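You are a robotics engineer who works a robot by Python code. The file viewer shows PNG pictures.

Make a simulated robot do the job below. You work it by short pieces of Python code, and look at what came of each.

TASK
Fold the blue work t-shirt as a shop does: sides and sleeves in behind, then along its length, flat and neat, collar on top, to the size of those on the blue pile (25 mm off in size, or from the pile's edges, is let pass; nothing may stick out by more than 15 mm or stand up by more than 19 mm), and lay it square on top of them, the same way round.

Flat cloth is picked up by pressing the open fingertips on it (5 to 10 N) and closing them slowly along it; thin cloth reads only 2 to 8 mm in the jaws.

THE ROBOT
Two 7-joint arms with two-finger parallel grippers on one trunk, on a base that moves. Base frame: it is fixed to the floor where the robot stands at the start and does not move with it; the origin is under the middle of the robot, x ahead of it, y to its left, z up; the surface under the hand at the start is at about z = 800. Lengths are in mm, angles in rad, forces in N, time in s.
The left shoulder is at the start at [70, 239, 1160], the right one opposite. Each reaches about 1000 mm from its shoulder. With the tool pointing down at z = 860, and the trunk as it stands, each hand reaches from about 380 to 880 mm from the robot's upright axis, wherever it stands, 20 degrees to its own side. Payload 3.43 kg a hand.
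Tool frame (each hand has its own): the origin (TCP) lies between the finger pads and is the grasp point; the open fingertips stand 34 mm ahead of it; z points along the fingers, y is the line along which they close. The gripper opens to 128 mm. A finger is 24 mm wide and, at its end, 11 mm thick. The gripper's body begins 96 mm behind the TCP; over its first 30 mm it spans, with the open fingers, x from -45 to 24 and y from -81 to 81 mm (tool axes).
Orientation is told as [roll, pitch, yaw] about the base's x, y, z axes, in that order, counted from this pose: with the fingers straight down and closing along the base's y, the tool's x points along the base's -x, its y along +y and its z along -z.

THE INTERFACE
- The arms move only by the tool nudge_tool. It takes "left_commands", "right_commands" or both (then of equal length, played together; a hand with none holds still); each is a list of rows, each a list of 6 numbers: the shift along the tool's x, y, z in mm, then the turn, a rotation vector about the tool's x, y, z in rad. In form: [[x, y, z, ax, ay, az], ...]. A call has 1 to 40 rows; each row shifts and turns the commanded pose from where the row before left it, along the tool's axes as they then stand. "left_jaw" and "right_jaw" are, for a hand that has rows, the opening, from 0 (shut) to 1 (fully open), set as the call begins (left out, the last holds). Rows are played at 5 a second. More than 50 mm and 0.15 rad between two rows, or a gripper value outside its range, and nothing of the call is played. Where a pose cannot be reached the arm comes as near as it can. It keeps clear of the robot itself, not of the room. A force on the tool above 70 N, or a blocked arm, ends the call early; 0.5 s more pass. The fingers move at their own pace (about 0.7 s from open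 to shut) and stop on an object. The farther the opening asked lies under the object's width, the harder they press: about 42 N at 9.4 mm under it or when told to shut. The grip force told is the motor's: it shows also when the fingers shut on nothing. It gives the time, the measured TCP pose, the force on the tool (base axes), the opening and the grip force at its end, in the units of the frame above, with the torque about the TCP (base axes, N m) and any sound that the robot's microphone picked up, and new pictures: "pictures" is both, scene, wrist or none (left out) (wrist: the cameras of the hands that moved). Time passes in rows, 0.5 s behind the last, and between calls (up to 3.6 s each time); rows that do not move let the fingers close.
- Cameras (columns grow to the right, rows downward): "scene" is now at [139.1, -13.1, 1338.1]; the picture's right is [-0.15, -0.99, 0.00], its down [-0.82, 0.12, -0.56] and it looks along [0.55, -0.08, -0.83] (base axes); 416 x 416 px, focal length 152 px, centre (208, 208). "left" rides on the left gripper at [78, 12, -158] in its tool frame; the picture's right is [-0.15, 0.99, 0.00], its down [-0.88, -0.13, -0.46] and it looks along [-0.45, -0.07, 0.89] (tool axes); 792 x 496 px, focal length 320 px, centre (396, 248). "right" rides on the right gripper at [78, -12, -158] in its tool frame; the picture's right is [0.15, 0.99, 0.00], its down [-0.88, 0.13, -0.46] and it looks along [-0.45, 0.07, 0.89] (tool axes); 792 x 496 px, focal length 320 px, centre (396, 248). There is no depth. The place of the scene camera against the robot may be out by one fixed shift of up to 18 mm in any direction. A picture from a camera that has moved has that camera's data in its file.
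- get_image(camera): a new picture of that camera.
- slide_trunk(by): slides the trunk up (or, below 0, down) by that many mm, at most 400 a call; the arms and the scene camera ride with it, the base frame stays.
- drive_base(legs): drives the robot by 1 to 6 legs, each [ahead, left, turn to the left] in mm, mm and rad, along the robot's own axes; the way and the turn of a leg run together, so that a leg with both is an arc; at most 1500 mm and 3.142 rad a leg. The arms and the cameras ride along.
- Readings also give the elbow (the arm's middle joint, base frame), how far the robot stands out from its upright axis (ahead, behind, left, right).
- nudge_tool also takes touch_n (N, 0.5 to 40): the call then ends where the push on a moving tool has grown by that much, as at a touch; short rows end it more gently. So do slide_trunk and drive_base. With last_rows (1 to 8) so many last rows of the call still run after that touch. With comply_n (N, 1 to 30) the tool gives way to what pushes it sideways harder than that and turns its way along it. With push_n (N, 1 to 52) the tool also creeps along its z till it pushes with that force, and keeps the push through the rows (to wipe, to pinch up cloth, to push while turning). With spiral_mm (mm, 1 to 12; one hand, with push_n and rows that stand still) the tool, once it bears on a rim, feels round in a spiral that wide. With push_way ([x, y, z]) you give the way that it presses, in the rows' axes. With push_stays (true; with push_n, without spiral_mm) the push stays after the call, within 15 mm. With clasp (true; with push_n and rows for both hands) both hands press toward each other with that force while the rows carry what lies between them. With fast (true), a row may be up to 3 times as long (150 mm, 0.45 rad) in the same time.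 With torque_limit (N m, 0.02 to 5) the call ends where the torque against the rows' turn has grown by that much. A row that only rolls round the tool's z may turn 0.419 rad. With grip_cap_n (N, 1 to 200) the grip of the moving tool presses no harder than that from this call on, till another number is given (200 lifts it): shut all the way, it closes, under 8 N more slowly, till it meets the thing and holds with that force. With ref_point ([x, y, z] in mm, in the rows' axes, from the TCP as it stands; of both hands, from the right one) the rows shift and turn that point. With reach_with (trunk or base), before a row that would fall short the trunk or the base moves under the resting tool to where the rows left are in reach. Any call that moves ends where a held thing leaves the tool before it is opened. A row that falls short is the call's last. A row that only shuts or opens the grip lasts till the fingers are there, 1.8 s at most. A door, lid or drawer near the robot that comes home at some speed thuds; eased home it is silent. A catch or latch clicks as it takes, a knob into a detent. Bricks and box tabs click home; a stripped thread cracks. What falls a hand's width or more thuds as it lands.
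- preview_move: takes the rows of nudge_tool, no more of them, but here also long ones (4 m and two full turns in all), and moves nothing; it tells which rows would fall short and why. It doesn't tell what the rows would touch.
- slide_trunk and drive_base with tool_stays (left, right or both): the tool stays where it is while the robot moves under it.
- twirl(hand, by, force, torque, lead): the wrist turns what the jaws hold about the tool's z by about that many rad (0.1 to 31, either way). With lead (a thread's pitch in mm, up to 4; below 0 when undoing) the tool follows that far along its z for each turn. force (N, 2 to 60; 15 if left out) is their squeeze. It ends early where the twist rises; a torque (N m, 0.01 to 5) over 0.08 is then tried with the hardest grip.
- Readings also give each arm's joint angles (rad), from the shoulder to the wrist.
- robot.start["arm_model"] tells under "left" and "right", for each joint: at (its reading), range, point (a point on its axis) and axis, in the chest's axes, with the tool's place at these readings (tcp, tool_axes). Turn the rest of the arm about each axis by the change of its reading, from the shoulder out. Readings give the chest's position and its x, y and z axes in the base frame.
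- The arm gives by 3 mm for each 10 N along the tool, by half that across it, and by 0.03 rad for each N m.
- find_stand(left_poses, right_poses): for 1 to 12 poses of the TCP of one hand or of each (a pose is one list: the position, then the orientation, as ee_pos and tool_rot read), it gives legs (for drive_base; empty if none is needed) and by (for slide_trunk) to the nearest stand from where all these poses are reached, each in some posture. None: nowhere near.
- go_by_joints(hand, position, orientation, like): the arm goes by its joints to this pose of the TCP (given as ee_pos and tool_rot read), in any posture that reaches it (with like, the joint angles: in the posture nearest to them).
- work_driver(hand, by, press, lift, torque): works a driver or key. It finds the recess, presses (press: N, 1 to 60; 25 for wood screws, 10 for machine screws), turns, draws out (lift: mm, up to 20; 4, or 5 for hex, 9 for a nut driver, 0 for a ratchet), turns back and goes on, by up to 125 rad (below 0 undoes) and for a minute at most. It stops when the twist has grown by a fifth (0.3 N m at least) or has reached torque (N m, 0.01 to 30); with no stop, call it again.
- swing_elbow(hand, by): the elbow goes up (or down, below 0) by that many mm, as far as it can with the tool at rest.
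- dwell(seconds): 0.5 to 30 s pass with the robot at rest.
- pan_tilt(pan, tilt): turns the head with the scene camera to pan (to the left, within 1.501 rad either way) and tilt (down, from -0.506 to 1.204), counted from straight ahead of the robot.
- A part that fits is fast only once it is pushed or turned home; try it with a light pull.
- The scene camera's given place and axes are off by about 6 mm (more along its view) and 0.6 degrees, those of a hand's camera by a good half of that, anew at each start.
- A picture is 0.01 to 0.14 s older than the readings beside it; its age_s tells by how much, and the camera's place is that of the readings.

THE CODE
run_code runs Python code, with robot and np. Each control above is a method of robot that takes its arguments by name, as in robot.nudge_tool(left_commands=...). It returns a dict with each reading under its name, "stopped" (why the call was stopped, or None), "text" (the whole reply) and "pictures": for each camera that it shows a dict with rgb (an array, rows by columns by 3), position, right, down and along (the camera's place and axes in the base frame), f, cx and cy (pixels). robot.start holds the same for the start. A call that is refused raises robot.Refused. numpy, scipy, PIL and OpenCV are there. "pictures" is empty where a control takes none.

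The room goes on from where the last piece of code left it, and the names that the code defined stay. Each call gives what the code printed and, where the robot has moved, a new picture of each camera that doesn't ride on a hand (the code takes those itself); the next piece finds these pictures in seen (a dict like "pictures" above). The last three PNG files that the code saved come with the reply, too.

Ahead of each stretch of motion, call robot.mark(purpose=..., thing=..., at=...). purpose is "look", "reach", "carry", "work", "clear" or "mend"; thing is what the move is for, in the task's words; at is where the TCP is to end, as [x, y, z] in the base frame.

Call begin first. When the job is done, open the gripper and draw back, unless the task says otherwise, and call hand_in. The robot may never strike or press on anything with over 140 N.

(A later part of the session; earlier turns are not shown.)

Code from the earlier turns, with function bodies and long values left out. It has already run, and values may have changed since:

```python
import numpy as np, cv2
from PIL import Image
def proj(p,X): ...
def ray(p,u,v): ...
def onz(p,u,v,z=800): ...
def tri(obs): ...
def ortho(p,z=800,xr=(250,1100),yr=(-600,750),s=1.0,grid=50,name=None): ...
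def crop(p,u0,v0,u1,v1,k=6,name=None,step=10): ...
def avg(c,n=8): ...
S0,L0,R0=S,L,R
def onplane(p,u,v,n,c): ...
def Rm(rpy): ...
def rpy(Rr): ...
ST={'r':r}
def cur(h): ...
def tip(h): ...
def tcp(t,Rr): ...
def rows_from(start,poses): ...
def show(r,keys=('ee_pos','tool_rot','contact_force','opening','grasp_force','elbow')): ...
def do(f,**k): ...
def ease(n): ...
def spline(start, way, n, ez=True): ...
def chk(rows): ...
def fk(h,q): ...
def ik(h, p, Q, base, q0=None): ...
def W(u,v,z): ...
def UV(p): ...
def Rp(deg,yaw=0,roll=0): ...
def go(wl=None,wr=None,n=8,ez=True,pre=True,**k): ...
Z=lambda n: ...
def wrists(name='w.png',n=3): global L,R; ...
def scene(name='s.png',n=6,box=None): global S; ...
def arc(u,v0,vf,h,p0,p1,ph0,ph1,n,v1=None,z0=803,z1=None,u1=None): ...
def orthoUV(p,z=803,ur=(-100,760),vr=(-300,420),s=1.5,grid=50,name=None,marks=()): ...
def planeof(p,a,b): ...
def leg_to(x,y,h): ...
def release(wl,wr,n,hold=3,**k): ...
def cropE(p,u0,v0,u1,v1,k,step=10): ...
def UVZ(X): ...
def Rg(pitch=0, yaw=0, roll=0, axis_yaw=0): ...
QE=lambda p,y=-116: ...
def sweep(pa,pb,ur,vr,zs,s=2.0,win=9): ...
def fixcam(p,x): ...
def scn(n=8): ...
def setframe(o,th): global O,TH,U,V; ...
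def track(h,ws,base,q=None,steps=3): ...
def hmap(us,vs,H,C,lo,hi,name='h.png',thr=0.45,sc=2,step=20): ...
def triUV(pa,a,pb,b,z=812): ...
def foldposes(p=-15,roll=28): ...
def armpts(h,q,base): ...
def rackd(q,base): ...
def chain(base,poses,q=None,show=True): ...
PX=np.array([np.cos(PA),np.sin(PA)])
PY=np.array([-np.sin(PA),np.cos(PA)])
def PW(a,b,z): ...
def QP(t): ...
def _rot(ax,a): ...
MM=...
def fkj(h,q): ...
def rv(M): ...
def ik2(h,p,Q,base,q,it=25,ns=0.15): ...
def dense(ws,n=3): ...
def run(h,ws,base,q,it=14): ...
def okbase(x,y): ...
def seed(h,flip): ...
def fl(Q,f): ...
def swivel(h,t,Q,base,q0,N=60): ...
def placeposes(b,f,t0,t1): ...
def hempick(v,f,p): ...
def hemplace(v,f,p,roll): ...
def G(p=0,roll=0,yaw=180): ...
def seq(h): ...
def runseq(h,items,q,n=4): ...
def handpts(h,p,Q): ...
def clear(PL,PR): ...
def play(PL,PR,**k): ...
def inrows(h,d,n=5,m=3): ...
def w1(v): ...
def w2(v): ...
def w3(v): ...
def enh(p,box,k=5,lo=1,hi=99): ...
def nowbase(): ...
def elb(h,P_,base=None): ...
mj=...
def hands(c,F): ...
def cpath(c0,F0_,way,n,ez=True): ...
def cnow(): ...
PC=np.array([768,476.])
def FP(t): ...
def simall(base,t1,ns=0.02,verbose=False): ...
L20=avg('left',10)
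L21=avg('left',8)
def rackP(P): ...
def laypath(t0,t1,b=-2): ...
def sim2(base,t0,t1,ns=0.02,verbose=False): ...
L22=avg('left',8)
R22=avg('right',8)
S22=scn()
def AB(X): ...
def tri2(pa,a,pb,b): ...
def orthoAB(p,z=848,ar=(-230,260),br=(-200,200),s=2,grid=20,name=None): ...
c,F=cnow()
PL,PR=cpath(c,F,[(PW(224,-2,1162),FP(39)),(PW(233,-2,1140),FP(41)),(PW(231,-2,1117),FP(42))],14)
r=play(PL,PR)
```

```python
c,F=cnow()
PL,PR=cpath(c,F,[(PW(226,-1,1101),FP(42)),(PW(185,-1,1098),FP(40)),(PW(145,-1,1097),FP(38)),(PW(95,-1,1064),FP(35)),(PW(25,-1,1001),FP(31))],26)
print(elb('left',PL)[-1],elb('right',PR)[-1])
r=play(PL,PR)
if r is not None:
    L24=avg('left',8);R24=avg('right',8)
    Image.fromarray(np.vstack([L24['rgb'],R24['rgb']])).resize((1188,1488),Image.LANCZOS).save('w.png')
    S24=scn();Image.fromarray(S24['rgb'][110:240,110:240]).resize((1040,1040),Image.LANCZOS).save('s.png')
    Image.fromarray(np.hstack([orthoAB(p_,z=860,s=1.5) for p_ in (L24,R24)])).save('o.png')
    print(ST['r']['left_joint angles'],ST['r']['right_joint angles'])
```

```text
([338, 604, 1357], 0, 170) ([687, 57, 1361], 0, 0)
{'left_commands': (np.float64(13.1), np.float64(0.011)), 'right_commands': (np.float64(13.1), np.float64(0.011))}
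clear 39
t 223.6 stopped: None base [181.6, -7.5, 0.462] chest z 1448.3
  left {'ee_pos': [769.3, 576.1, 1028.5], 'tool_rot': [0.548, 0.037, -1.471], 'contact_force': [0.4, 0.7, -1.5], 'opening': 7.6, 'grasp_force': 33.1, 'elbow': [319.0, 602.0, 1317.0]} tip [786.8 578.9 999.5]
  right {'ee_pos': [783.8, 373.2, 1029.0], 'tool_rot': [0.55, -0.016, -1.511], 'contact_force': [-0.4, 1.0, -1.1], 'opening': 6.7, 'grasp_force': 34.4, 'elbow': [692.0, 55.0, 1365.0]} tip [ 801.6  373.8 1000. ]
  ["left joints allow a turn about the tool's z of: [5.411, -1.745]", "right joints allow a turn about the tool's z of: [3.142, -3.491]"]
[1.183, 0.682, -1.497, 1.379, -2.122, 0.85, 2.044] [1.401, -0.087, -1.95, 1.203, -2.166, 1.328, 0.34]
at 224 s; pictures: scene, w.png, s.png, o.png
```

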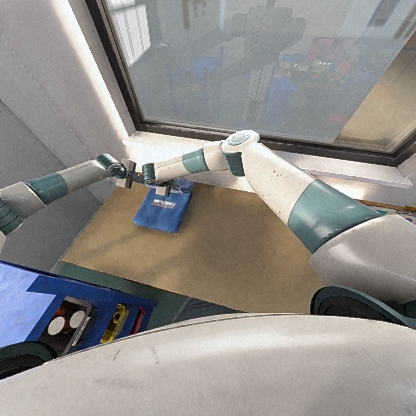

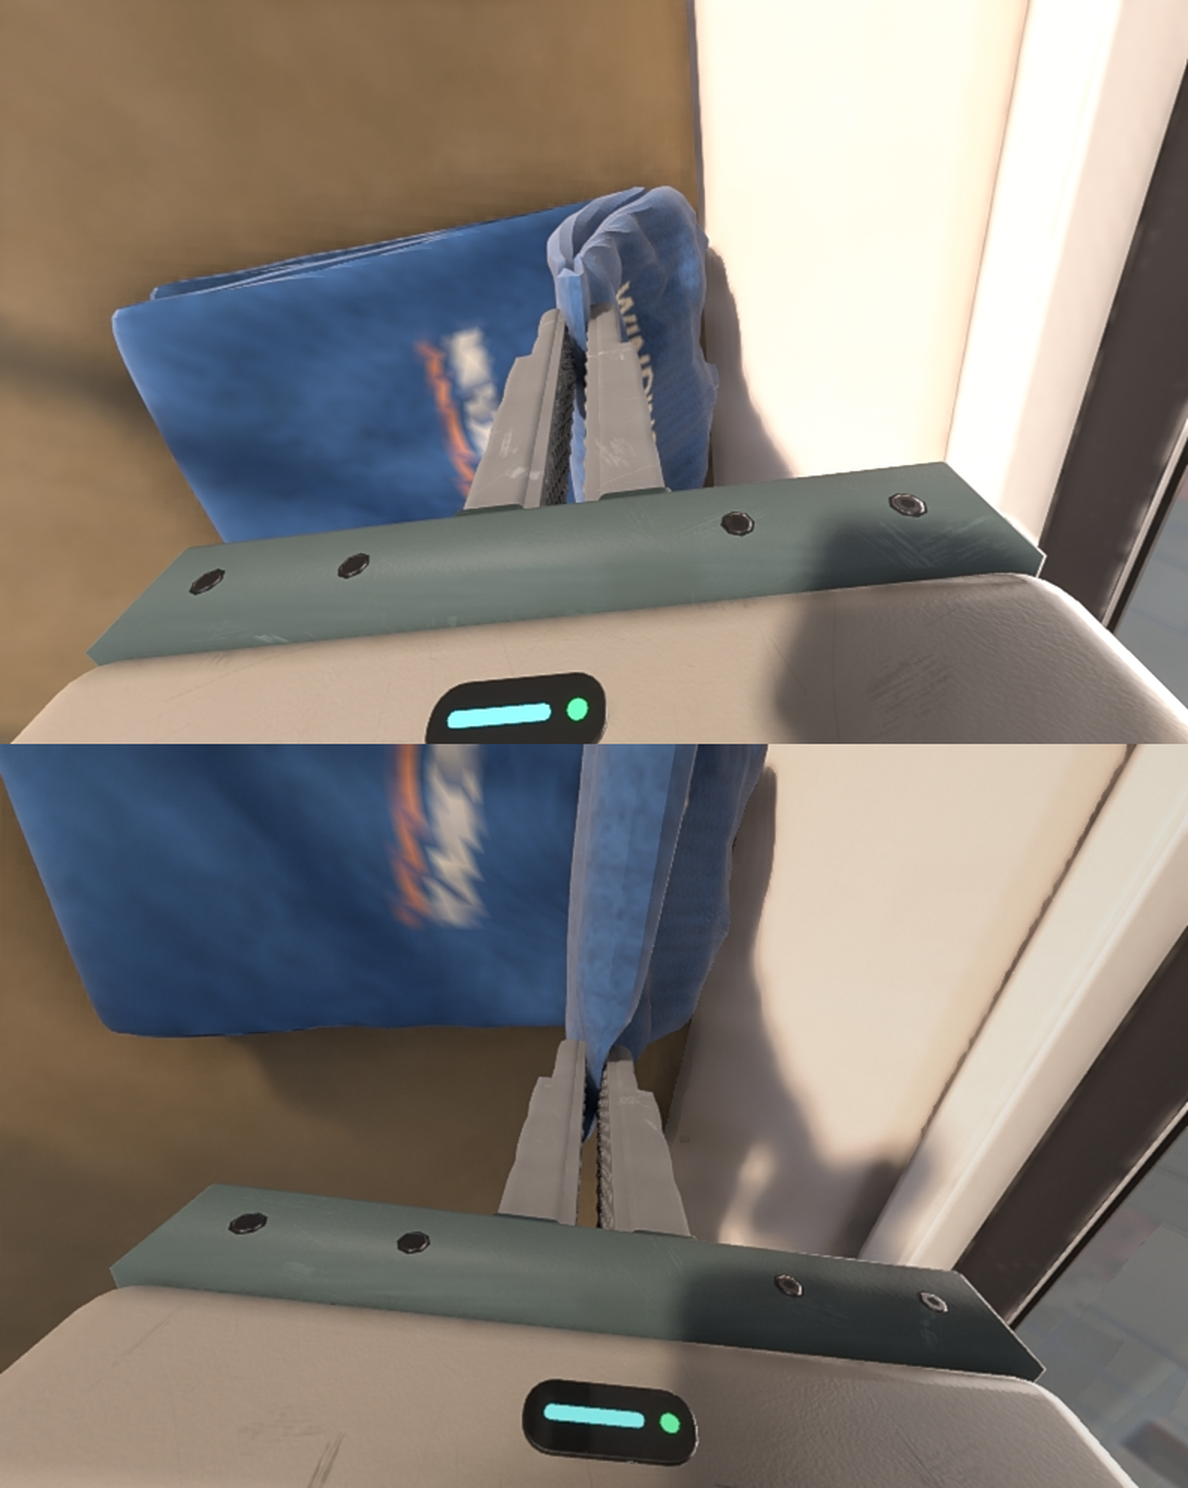

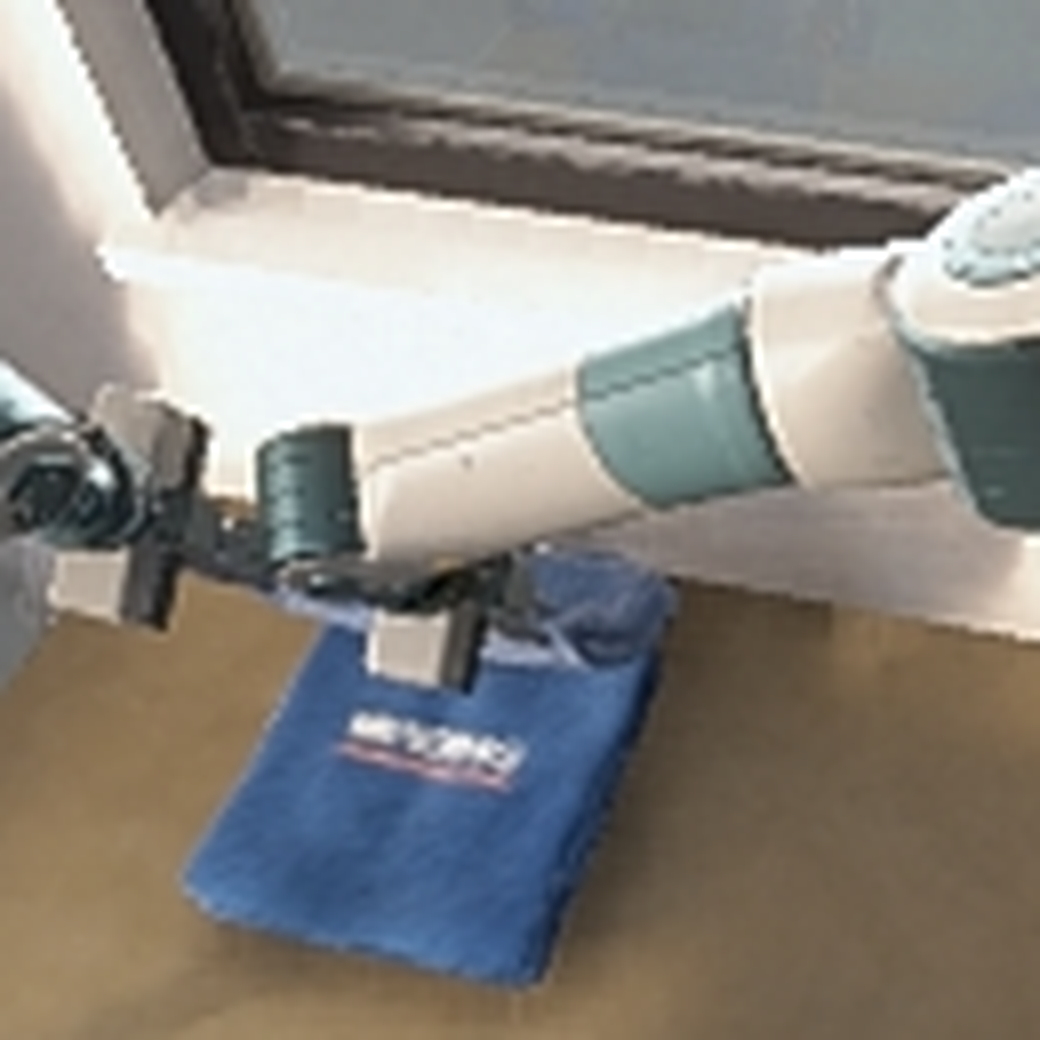

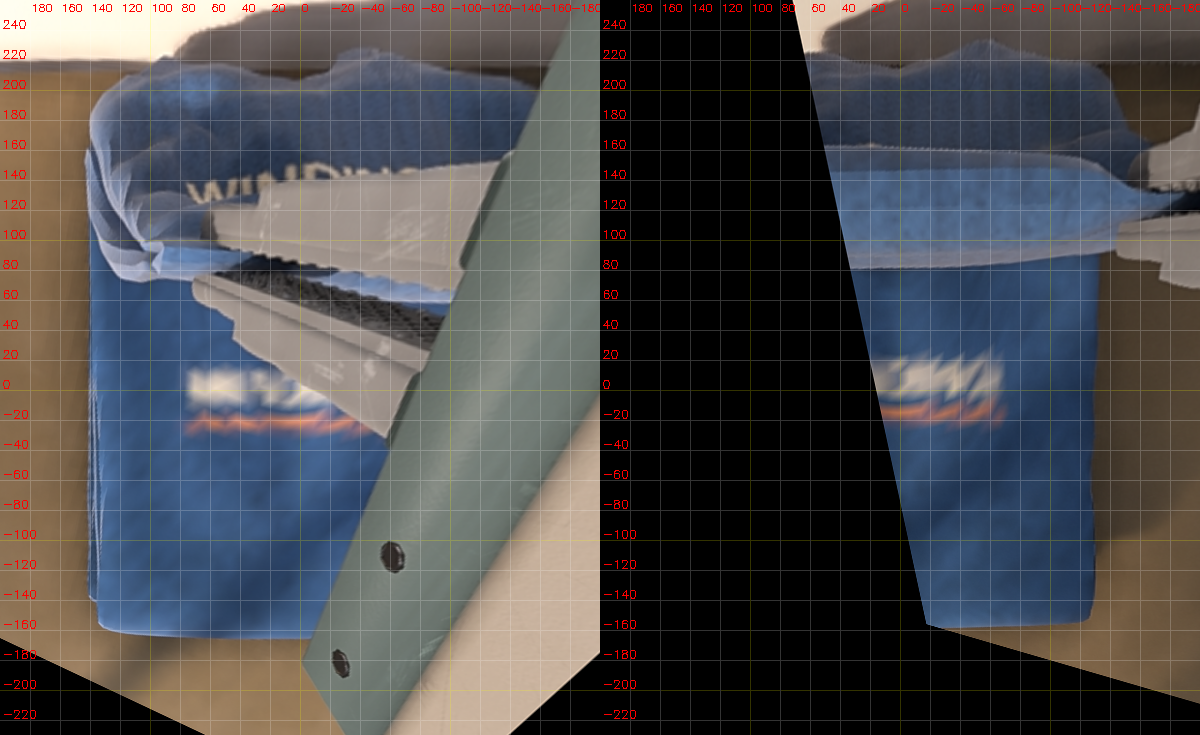

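```python
base=nowbase();c,F=cnow()
q0=np.array(ST['r']['left_joint angles'])
# how well does a pure least-motion model follow the last stretch?
qq=np.array([1.356,0.209,-1.347,0.524,-1.819,0.745,1.496])
for ns in (0,-0.01,-0.03):
    q=qq.copy()
    for p,Q in PL: q,e,P=ik2('left',p,Q,base,q,it=8,ns=ns)
    print(ns,np.round(q,2),np.round(P[3]),rackP(P))
sw=swivel('left',tip('left'),cur('left')[1],base,q0)
for t1 in (20,26):
    PL2,PR2=cpath(c,F,[(PW(-70,-1,908),FP(t1+1)),(PW(-123,-1,872),FP(t1)),(PW(-190,-1,872),FP(t1))],20)
    seen_=[]
    for k,P,q in sw:
        if P[3][2]<1300 or any(abs(P[3][2]-s)<25 for s in seen_): continue
        seen_.append(P[3][2]);z0=P[3][2];rk=999;mg=9;E=0
        for p,Q in PL2:
            q,e,P=ik2('left',p,Q,base,q,it=8,ns=0);rk=min(rk,rackP(P));E=max(E,e);m=np.minimum(q-MM['left']['rg'][:,0],MM['left']['rg'][:,1]-q)
            if m.min()<mg: mg,mj=m.min(),m.argmin()
        print(t1,int(z0),'->',np.round(P[3]),int(rk),round(E),round(mg,2),mj)
```

```text
0 [ 1.19  0.67 -1.51  1.35 -2.1   0.85  2.03] [ 324.  600. 1318.] 133.89192376012682
-0.01 [ 0.98  0.63 -1.12  1.35 -2.24  1.03  1.88] [ 312.  579. 1258.] 80.43980103480877
-0.03 [ 0.65  0.23 -0.19  1.35 -2.74  1.42  1.35] [ 345.  443. 1135.] 94.92388064278094
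20 1460 -> [ 261.  639. 1364.] 131 0 0.22 2
20 1432 -> [ 261.  639. 1364.] 131 0 0.32 2
20 1401 -> [ 252.  640. 1355.] 125 0 0.42 2
20 1367 -> [ 228.  639. 1329.] 107 0 0.57 4
20 1332 -> [ 206.  634. 1301.] 90 0 0.57 4
26 1460 -> [ 231.  644. 1347.] 107 0 0.22 2
26 1432 -> [ 231.  644. 1347.] 107 0 0.32 4
26 1401 -> [ 221.  643. 1337.] 100 0 0.35 4
26 1367 -> [ 202.  641. 1316.] 87 0 0.39 4
26 1332 -> [ 182.  635. 1292.] 74 0 0.42 4
at 224 s; pictures: none, as the robot has not moved
```

```python
r=do(robot.swing_elbow,hand='left',by=80)
c,F=cnow();print(AB(c))
PL,PR=cpath(c,F,[(PW(-30,-2,947),FP(28)),(PW(-78,-2,903),FP(26)),(PW(-120,-2,873),FP(25))],17)
def elb(h,P_,base=None):
    q=np.array(ST['r'][h+'_joint angles']);out=[]
    for p,Q in P_:
        q,e,P=ik2(h,p,Q,base or nowbase(),q,it=8,ns=0);out.append(([int(x) for x in P[3]],round(e),int(rackP(P)) if h=='left' else 0))
    return out
print(elb('left',PL)[-1],elb('right',PR)[-1])
r=play(PL,PR)
if r is not None:
    L25=avg('left',8);R25=avg('right',8)
    Image.fromarray(np.vstack([L25['rgb'],R25['rgb']])).resize((1188,1488),Image.LANCZOS).save('w.png')
    S25=scn();Image.fromarray(S25['rgb'][130:260,90:220]).resize((1040,1040),Image.LANCZOS).save('s.png')
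    Image.fromarray(np.hstack([orthoAB(p_,z=865,s=1.5) for p_ in (L25,R25)])).save('o.png')
    print(AB(tip('left')),AB(tip('right')))
```

```text
t 225.4 stopped: None base [181.6, -7.6, 0.462] chest z 1447.5
  left {'ee_pos': [769.4, 576.9, 1028.7], 'tool_rot': [0.55, 0.037, -1.469], 'contact_force': [-0.1, 0.8, -1.7], 'opening': 7.6, 'grasp_force': 33.7, 'elbow': [354.0, 604.0, 1403.0]} tip [787.  579.8 999.7]
  right {'ee_pos': [783.4, 373.3, 1029.1], 'tool_rot': [0.55, -0.016, -1.511], 'contact_force': [-0.8, 1.3, -0.1], 'opening': 6.7, 'grasp_force': 34.7, 'elbow': [692.0, 55.0, 1365.0]} tip [ 801.2  373.9 1000.1]
[ 26.1  -1.  999.9]
([287, 624, 1340], 0, 140) ([633, 63, 1251], 0, 0)
{'left_commands': (np.float64(14.6), np.float64(0.011)), 'right_commands': (np.float64(14.6), np.float64(0.011))}
clear 39
t 229.4 stopped: None base [181.6, -7.5, 0.462] chest z 1448.1
  left {'ee_pos': [626.8, 564.7, 904.3], 'tool_rot': [0.436, 0.044, -1.471], 'contact_force': [1.2, 0.9, -0.4], 'opening': 7.6, 'grasp_force': 33.7, 'elbow': [283.0, 626.0, 1341.0]} tip [641.  567.5 873.5]
  right {'ee_pos': [641.5, 363.4, 904.2], 'tool_rot': [0.436, -0.014, -1.513], 'contact_force': [0.7, 1.0, 1.0], 'opening': 6.7, 'grasp_force': 35.0, 'elbow': [641.0, 77.0, 1281.0]} tip [655.9 363.8 873.4]
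  ["left joints allow a turn about the tool's z of: [5.934, -1.745]", "right joints allow a turn about the tool's z of: [2.793, -3.665]"]
[-120.4  100.1  873.5] [-119.7 -104.1  873.4]
at 230 s; pictures: scene, w.png, s.png, o.png
```

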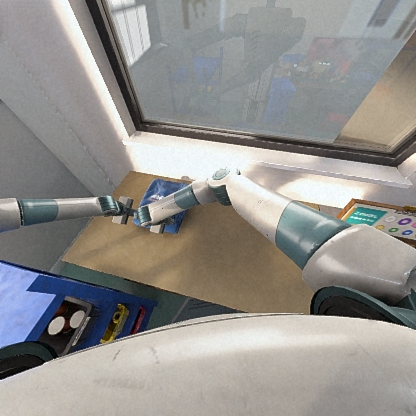

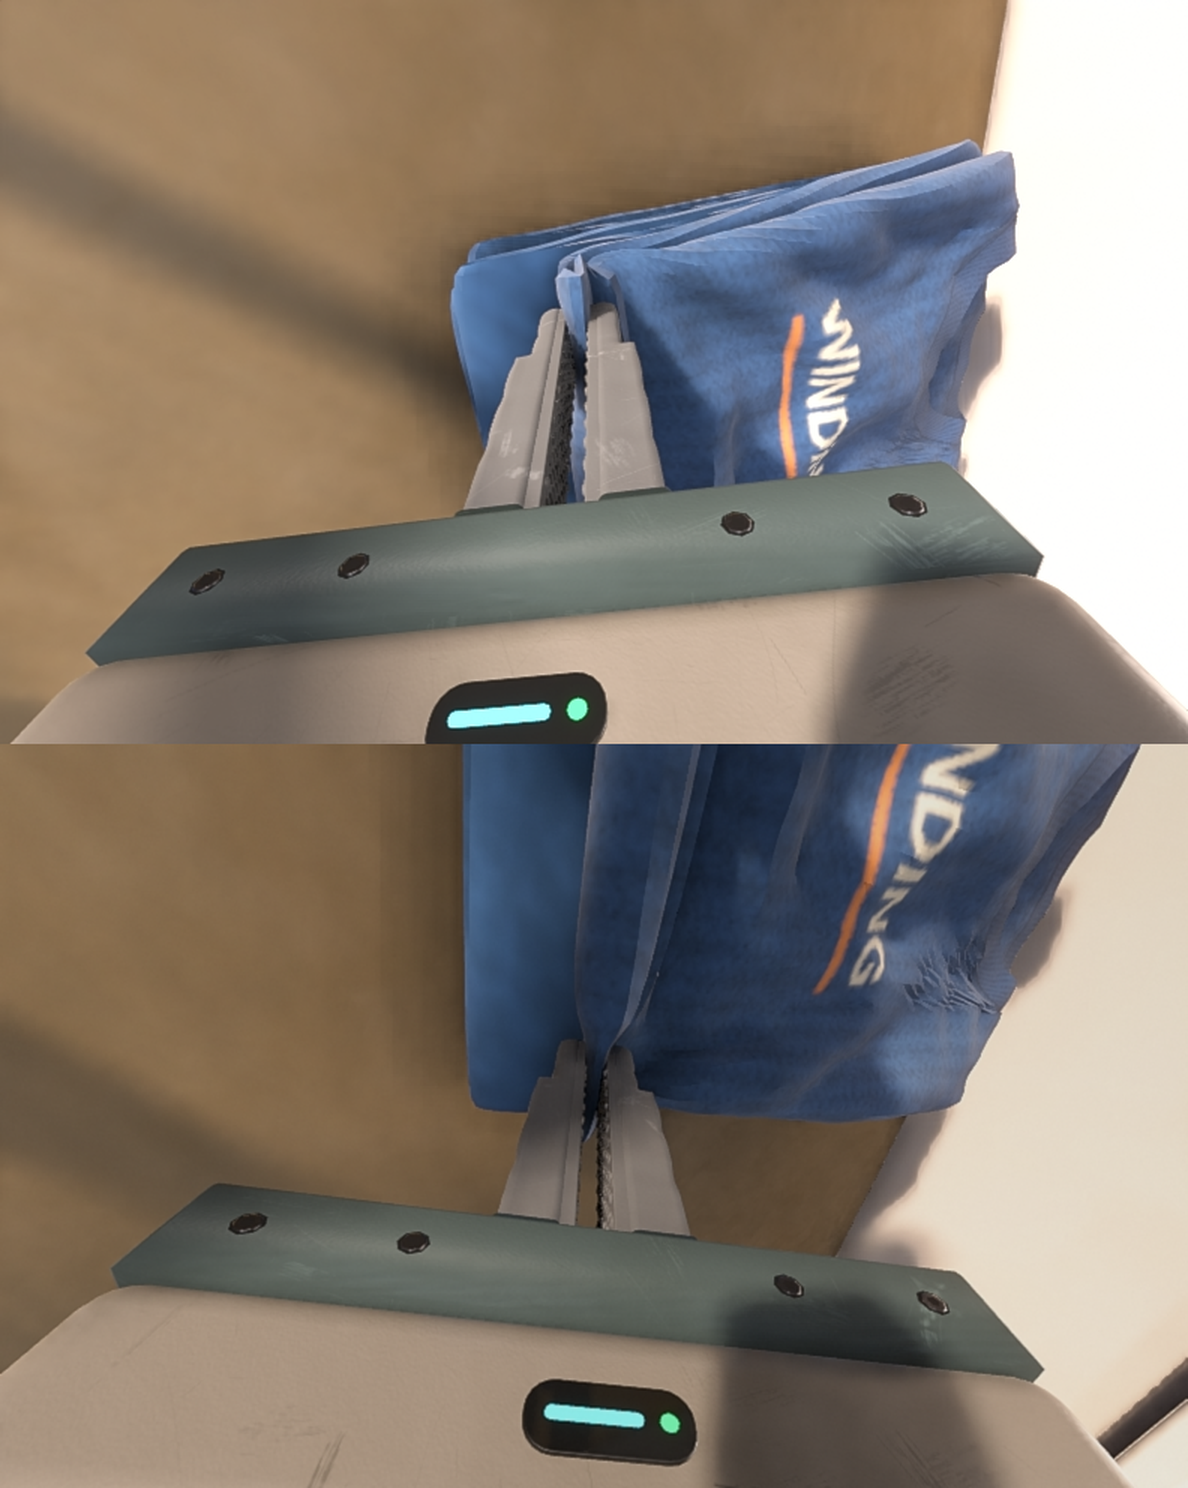

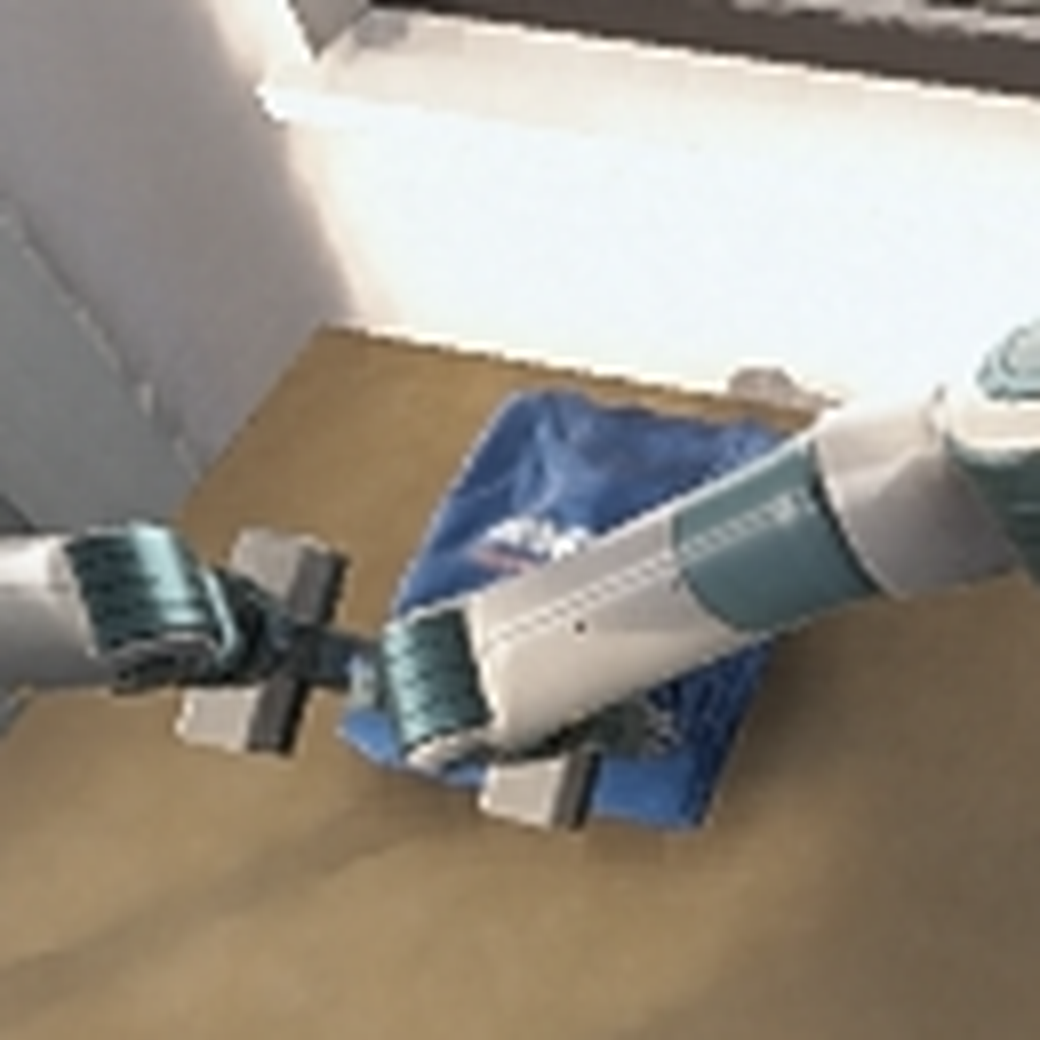

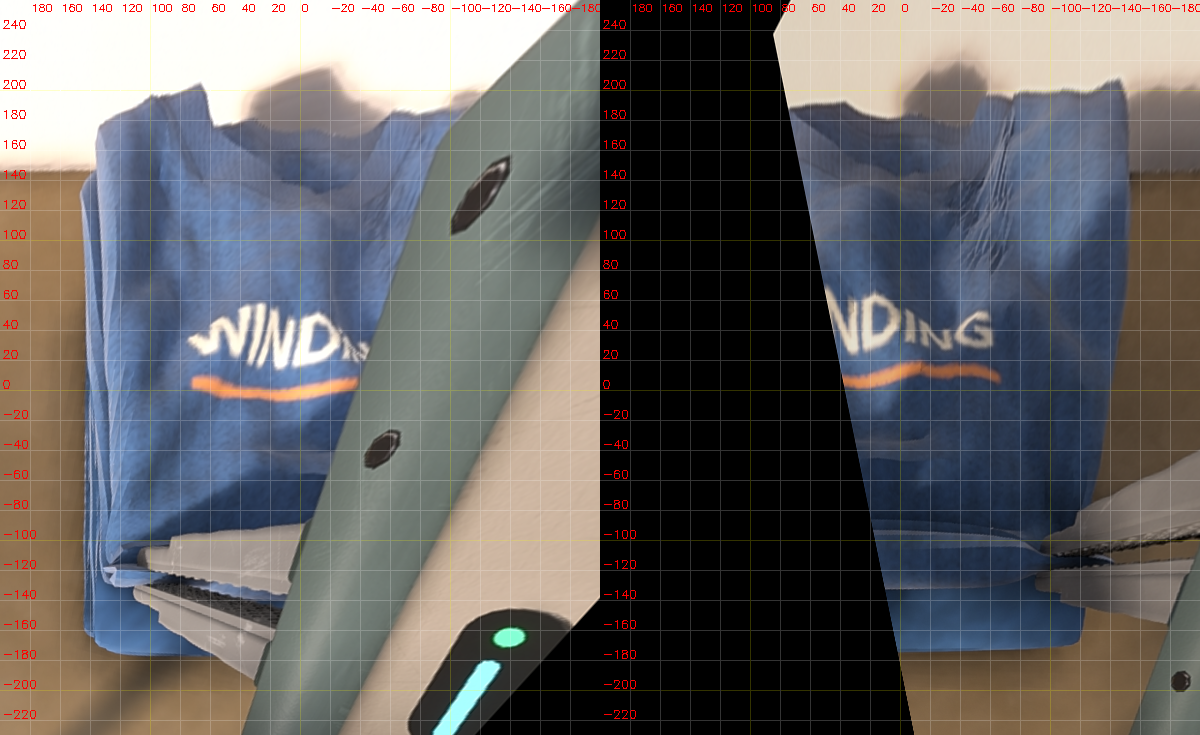

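```python
print('cams',AB(L25['position']),AB(R25['position']))
print('left shoulder',tri2(L25,(674.7,102),S25,(154.6,179.6)))
Image.fromarray(enh(L25,(480,70,720,330),k=4)).save('a.png')
Image.fromarray(enh(R25,(520,0,780,270),k=4)).save('b.png')
def sweepAB(pa,pb,ar,br,zs,s=2.0,win=8,da=(0,)):
    as_=np.arange(ar[1],ar[0],-1/s);bs=np.arange(br[1],br[0],-1/s);Bb,Aa=np.meshgrid(bs,as_);XY=PC+Aa[...,None]*PX+Bb[...,None]*PY
    def g(p,z,d=0):
        uv,dd=proj(p,np.concatenate([XY+d*PX,np.full(Aa.shape+(1,),z)],-1))
        im=p['rgb'].astype(np.float32).mean(2);ok=((p['rgb'][...,2].astype(int)>p['rgb'][...,0].astype(int)+12)).astype(np.float32)
        ok=cv2.morphologyEx(ok,cv2.MORPH_CLOSE,np.ones((15,15)))
        mx,my=(uv[...,0]-0.5).astype(np.float32),(uv[...,1]-0.5).astype(np.float32)
        return cv2.remap(np.log(im+10),mx,my,cv2.INTER_CUBIC),cv2.remap(ok,mx,my,cv2.INTER_LINEAR)
    B=lambda x:cv2.GaussianBlur(x,(0,0),win);best=None
    for d in da:
        sc=[]
        for z in zs:
            (a,ma),(b,mb)=g(pa,z),g(pb,z,d);m=cv2.erode(ma*mb,np.ones((5,5)))
            def hp(x): return m*(cv2.GaussianBlur(x,(0,0),0.8)-cv2.GaussianBlur(x*m,(0,0),5)/(cv2.GaussianBlur(m,(0,0),5)+1e-4))
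            a,b=hp(a),hp(b);a=np.clip(a,-.05,.05);b=np.clip(b,-.05,.05)
            sc.append(B(a*b)/np.sqrt(B(a*a)*B(b*b)+1e-10)*np.clip(B(m)*1.5,0,1)*m)
        sc=np.array(sc);C=sc.max(0);q=(C**3).sum()
        if len(da)>1: print(d,round(float(q)),end='; ')
        if best is None or q>best[0]: best=(q,np.array(zs)[sc.argmax(0)],C)
    return as_,bs,best[1],best[2]
def hmapAB(as_,bs,H,C,lo=845,hi=900,name='h.png',thr=0.45,sc=1.4,step=20,ref=848):
    g=np.clip((H-lo)/(hi-lo)*255,0,255).astype(np.uint8)
    im=cv2.applyColorMap(g,cv2.COLORMAP_TURBO)[...,::-1].copy(); im[C<thr]=90
    im=cv2.resize(im,None,fx=sc,fy=sc,interpolation=cv2.INTER_NEAREST);s=1/(as_[0]-as_[1])
    for a in range(int(np.ceil(as_[-1]/step))*step,int(as_[0]),step):
        for b in range(int(np.ceil(bs[-1]/step))*step,int(bs[0]),step):
            i,j=int((as_[0]-a)*s),int((bs[0]-b)*s)
            if i<H.shape[0] and j<H.shape[1] and C[i,j]>thr: cv2.putText(im,'%d'%(H[i,j]-ref),(int(j*sc)-8,int(i*sc)+4),0,0.45,(0,0,0),1)
        cv2.putText(im,str(a),(0,int((as_[0]-a)*s*sc)+4),0,0.4,(255,255,255),1)
    for b in range(int(np.ceil(bs[-1]/step))*step,int(bs[0]),step): cv2.putText(im,str(b),(int((bs[0]-b)*s*sc)-10,11),0,0.4,(255,255,255),1)
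    if name: Image.fromarray(im).save(name)
    return im
o=sweepAB(L20,L21,(-190,210),(-170,170),np.arange(815,875,1.0),win=12)
hmapAB(*o,lo=820,hi=870,thr=0.4);
```

```text
cams [-193.4  167.8 1056.1] [-209.4  -22.2 1041.2]
left shoulder (array([158.5, 133.4, 870.6]), 4.0)
at 230 s; pictures: a.png, b.png, h.png
```

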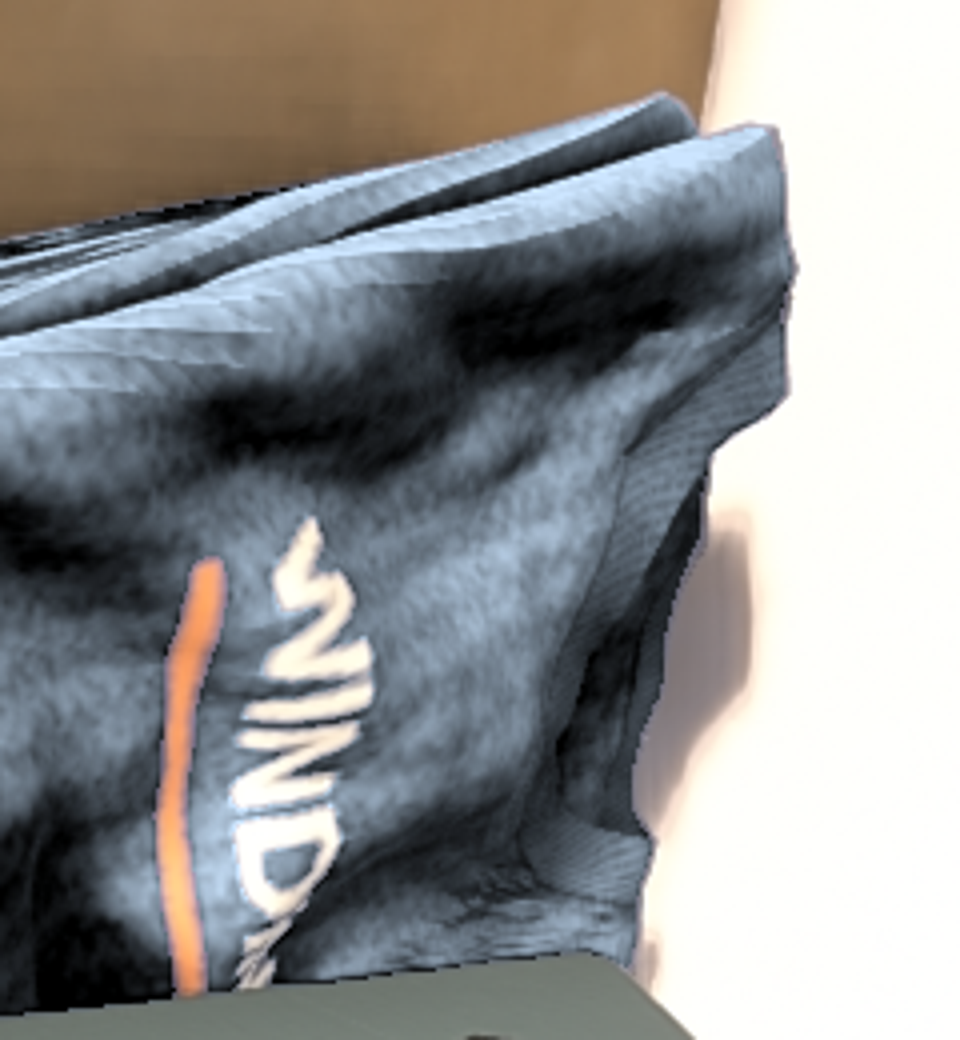

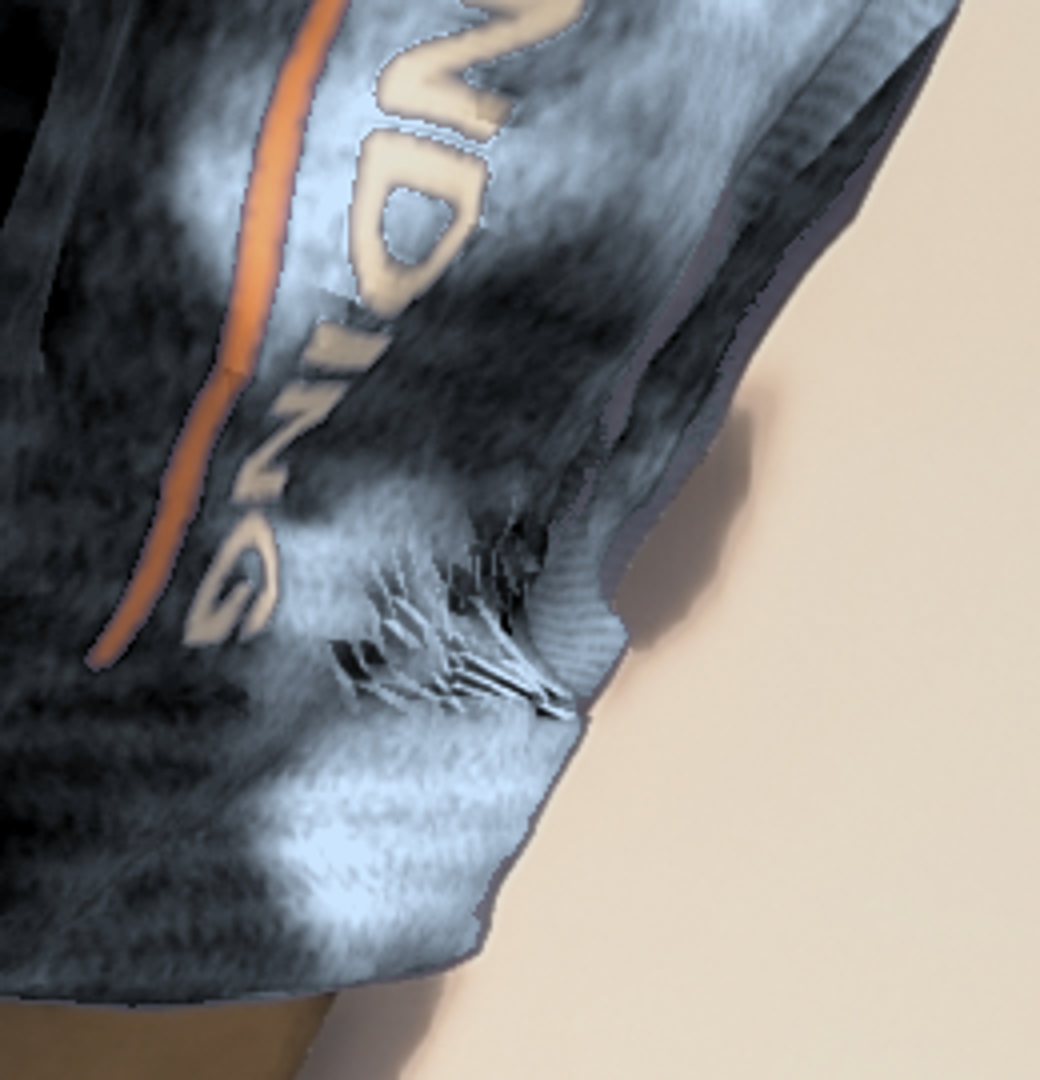

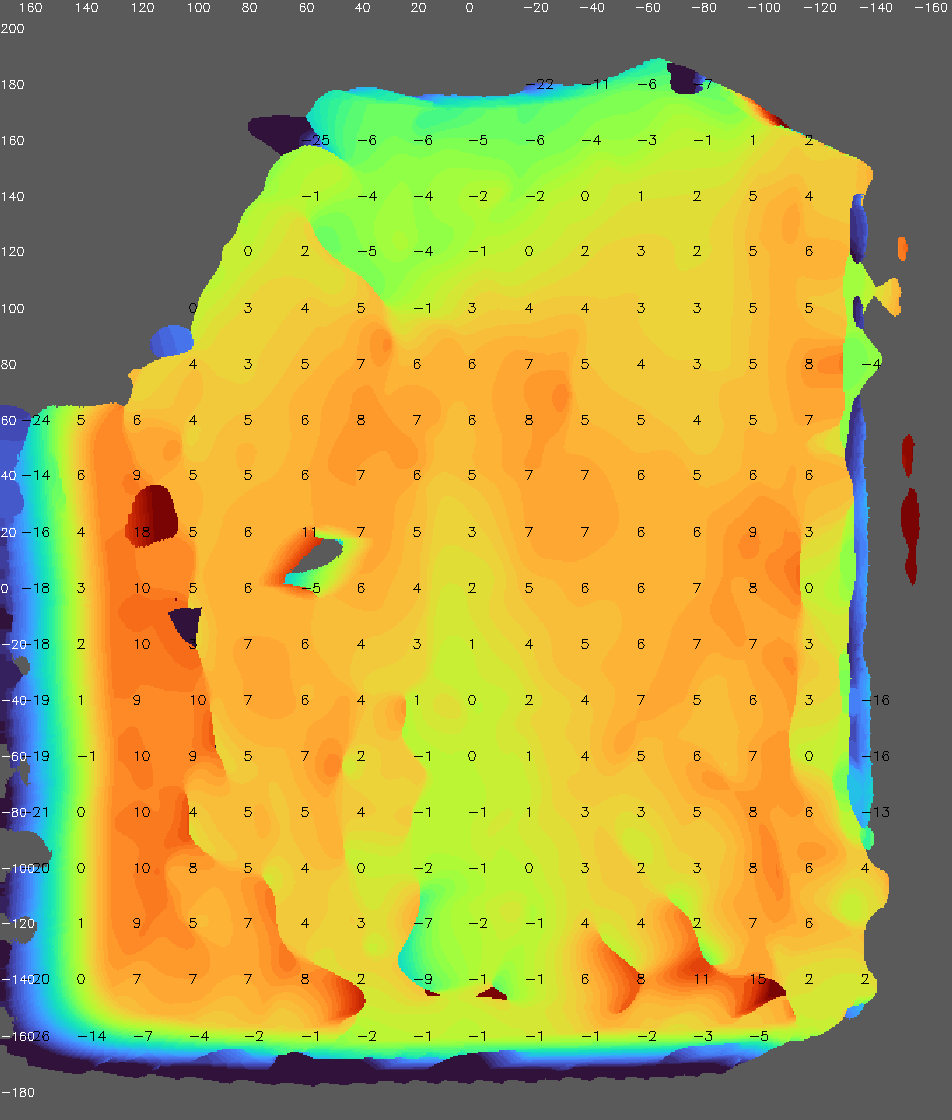

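```python
o=sweepAB(L25,R25,(-110,200),(-110,90),np.arange(850,915,1.0),win=7,da=(2,4,6,8,10,12))
hmapAB(*o,lo=855,hi=905,thr=0.35,sc=1.8,ref=852);
```

```text
2 12512; 4 14537; 6 21411; 8 21663; 10 16744; 12 13635;
at 230 s; pictures: h.png
```

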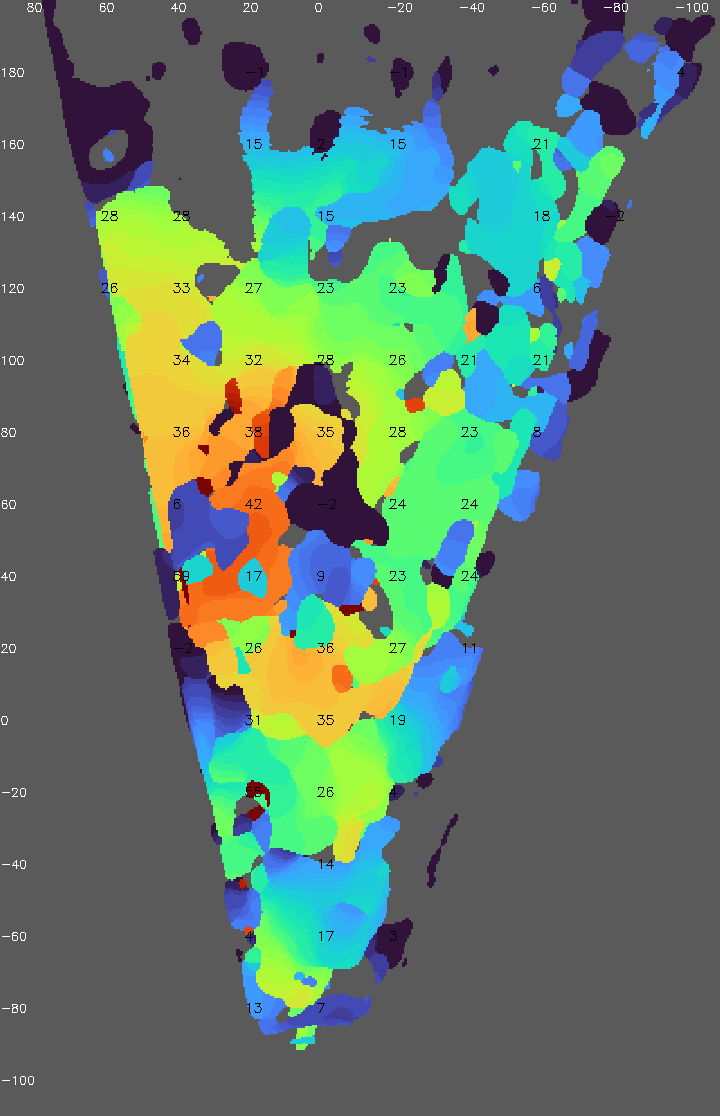

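```python
c,F=cnow()
robot.mark(purpose="clear",thing="folded blue work t-shirt on the pile",at=[float(x) for x in tcp(PW(-170,-2,965),FP(10))])
PL,PR=cpath(c,F,[(PW(-150,-2,872),FP(25)),(PW(-192,-2,870),FP(23)),(PW(-200,-2,905),FP(18)),(PW(-165,-2,965),FP(10))],22)
e=elb('left',PL);print(min(x[2] for x in e),e[-1],elb('right',PR)[-1])
PL=[cur('left')]*3+PL;PR=[cur('right')]*3+PR
r=play(PL,PR,left_jaw=31/128,right_jaw=31/128)
if r is not None:
    L26=avg('left',12);R26=avg('right',12)
    Image.fromarray(np.vstack([L26['rgb'],R26['rgb']])).resize((1188,1488),Image.LANCZOS).save('w.png')
    S26=scn();Image.fromarray(S26['rgb'][130:260,90:220]).resize((1040,1040),Image.LANCZOS).save('s.png')
    Image.fromarray(np.hstack([orthoAB(p_,z=875,s=1.5) for p_ in (L26,R26)])).save('o.png')
```

```text
109 ([285, 638, 1420], 0, 204) ([665, 42, 1275], 0, 0)
{'left_commands': (np.float64(13.7), np.float64(0.025)), 'right_commands': (np.float64(13.7), np.float64(0.025))}
clear 37
t 235.4 stopped: None base [181.6, -7.6, 0.462] chest z 1448.3
  left {'ee_pos': [591.0, 562.4, 998.8], 'tool_rot': [0.175, 0.054, -1.489], 'contact_force': [-0.5, 0.8, -0.4], 'opening': 30.6, 'grasp_force': 0.2, 'elbow': [275.0, 641.0, 1408.0]} tip [596.8 564.7 965.4]
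  right {'ee_pos': [604.5, 359.5, 998.8], 'tool_rot': [0.174, -0.014, -1.505], 'contact_force': [-1.0, 0.7, -0.2], 'opening': 30.8, 'grasp_force': 0.0, 'elbow': [681.0, 54.0, 1328.0]} tip [610.4 359.4 965.3]
  ["left joints allow a turn about the tool's z of: [5.236, -0.873]", "right joints allow a turn about the tool's z of: [3.142, -3.491]"]
at 235 s; pictures: scene, w.png, s.png, o.png
```

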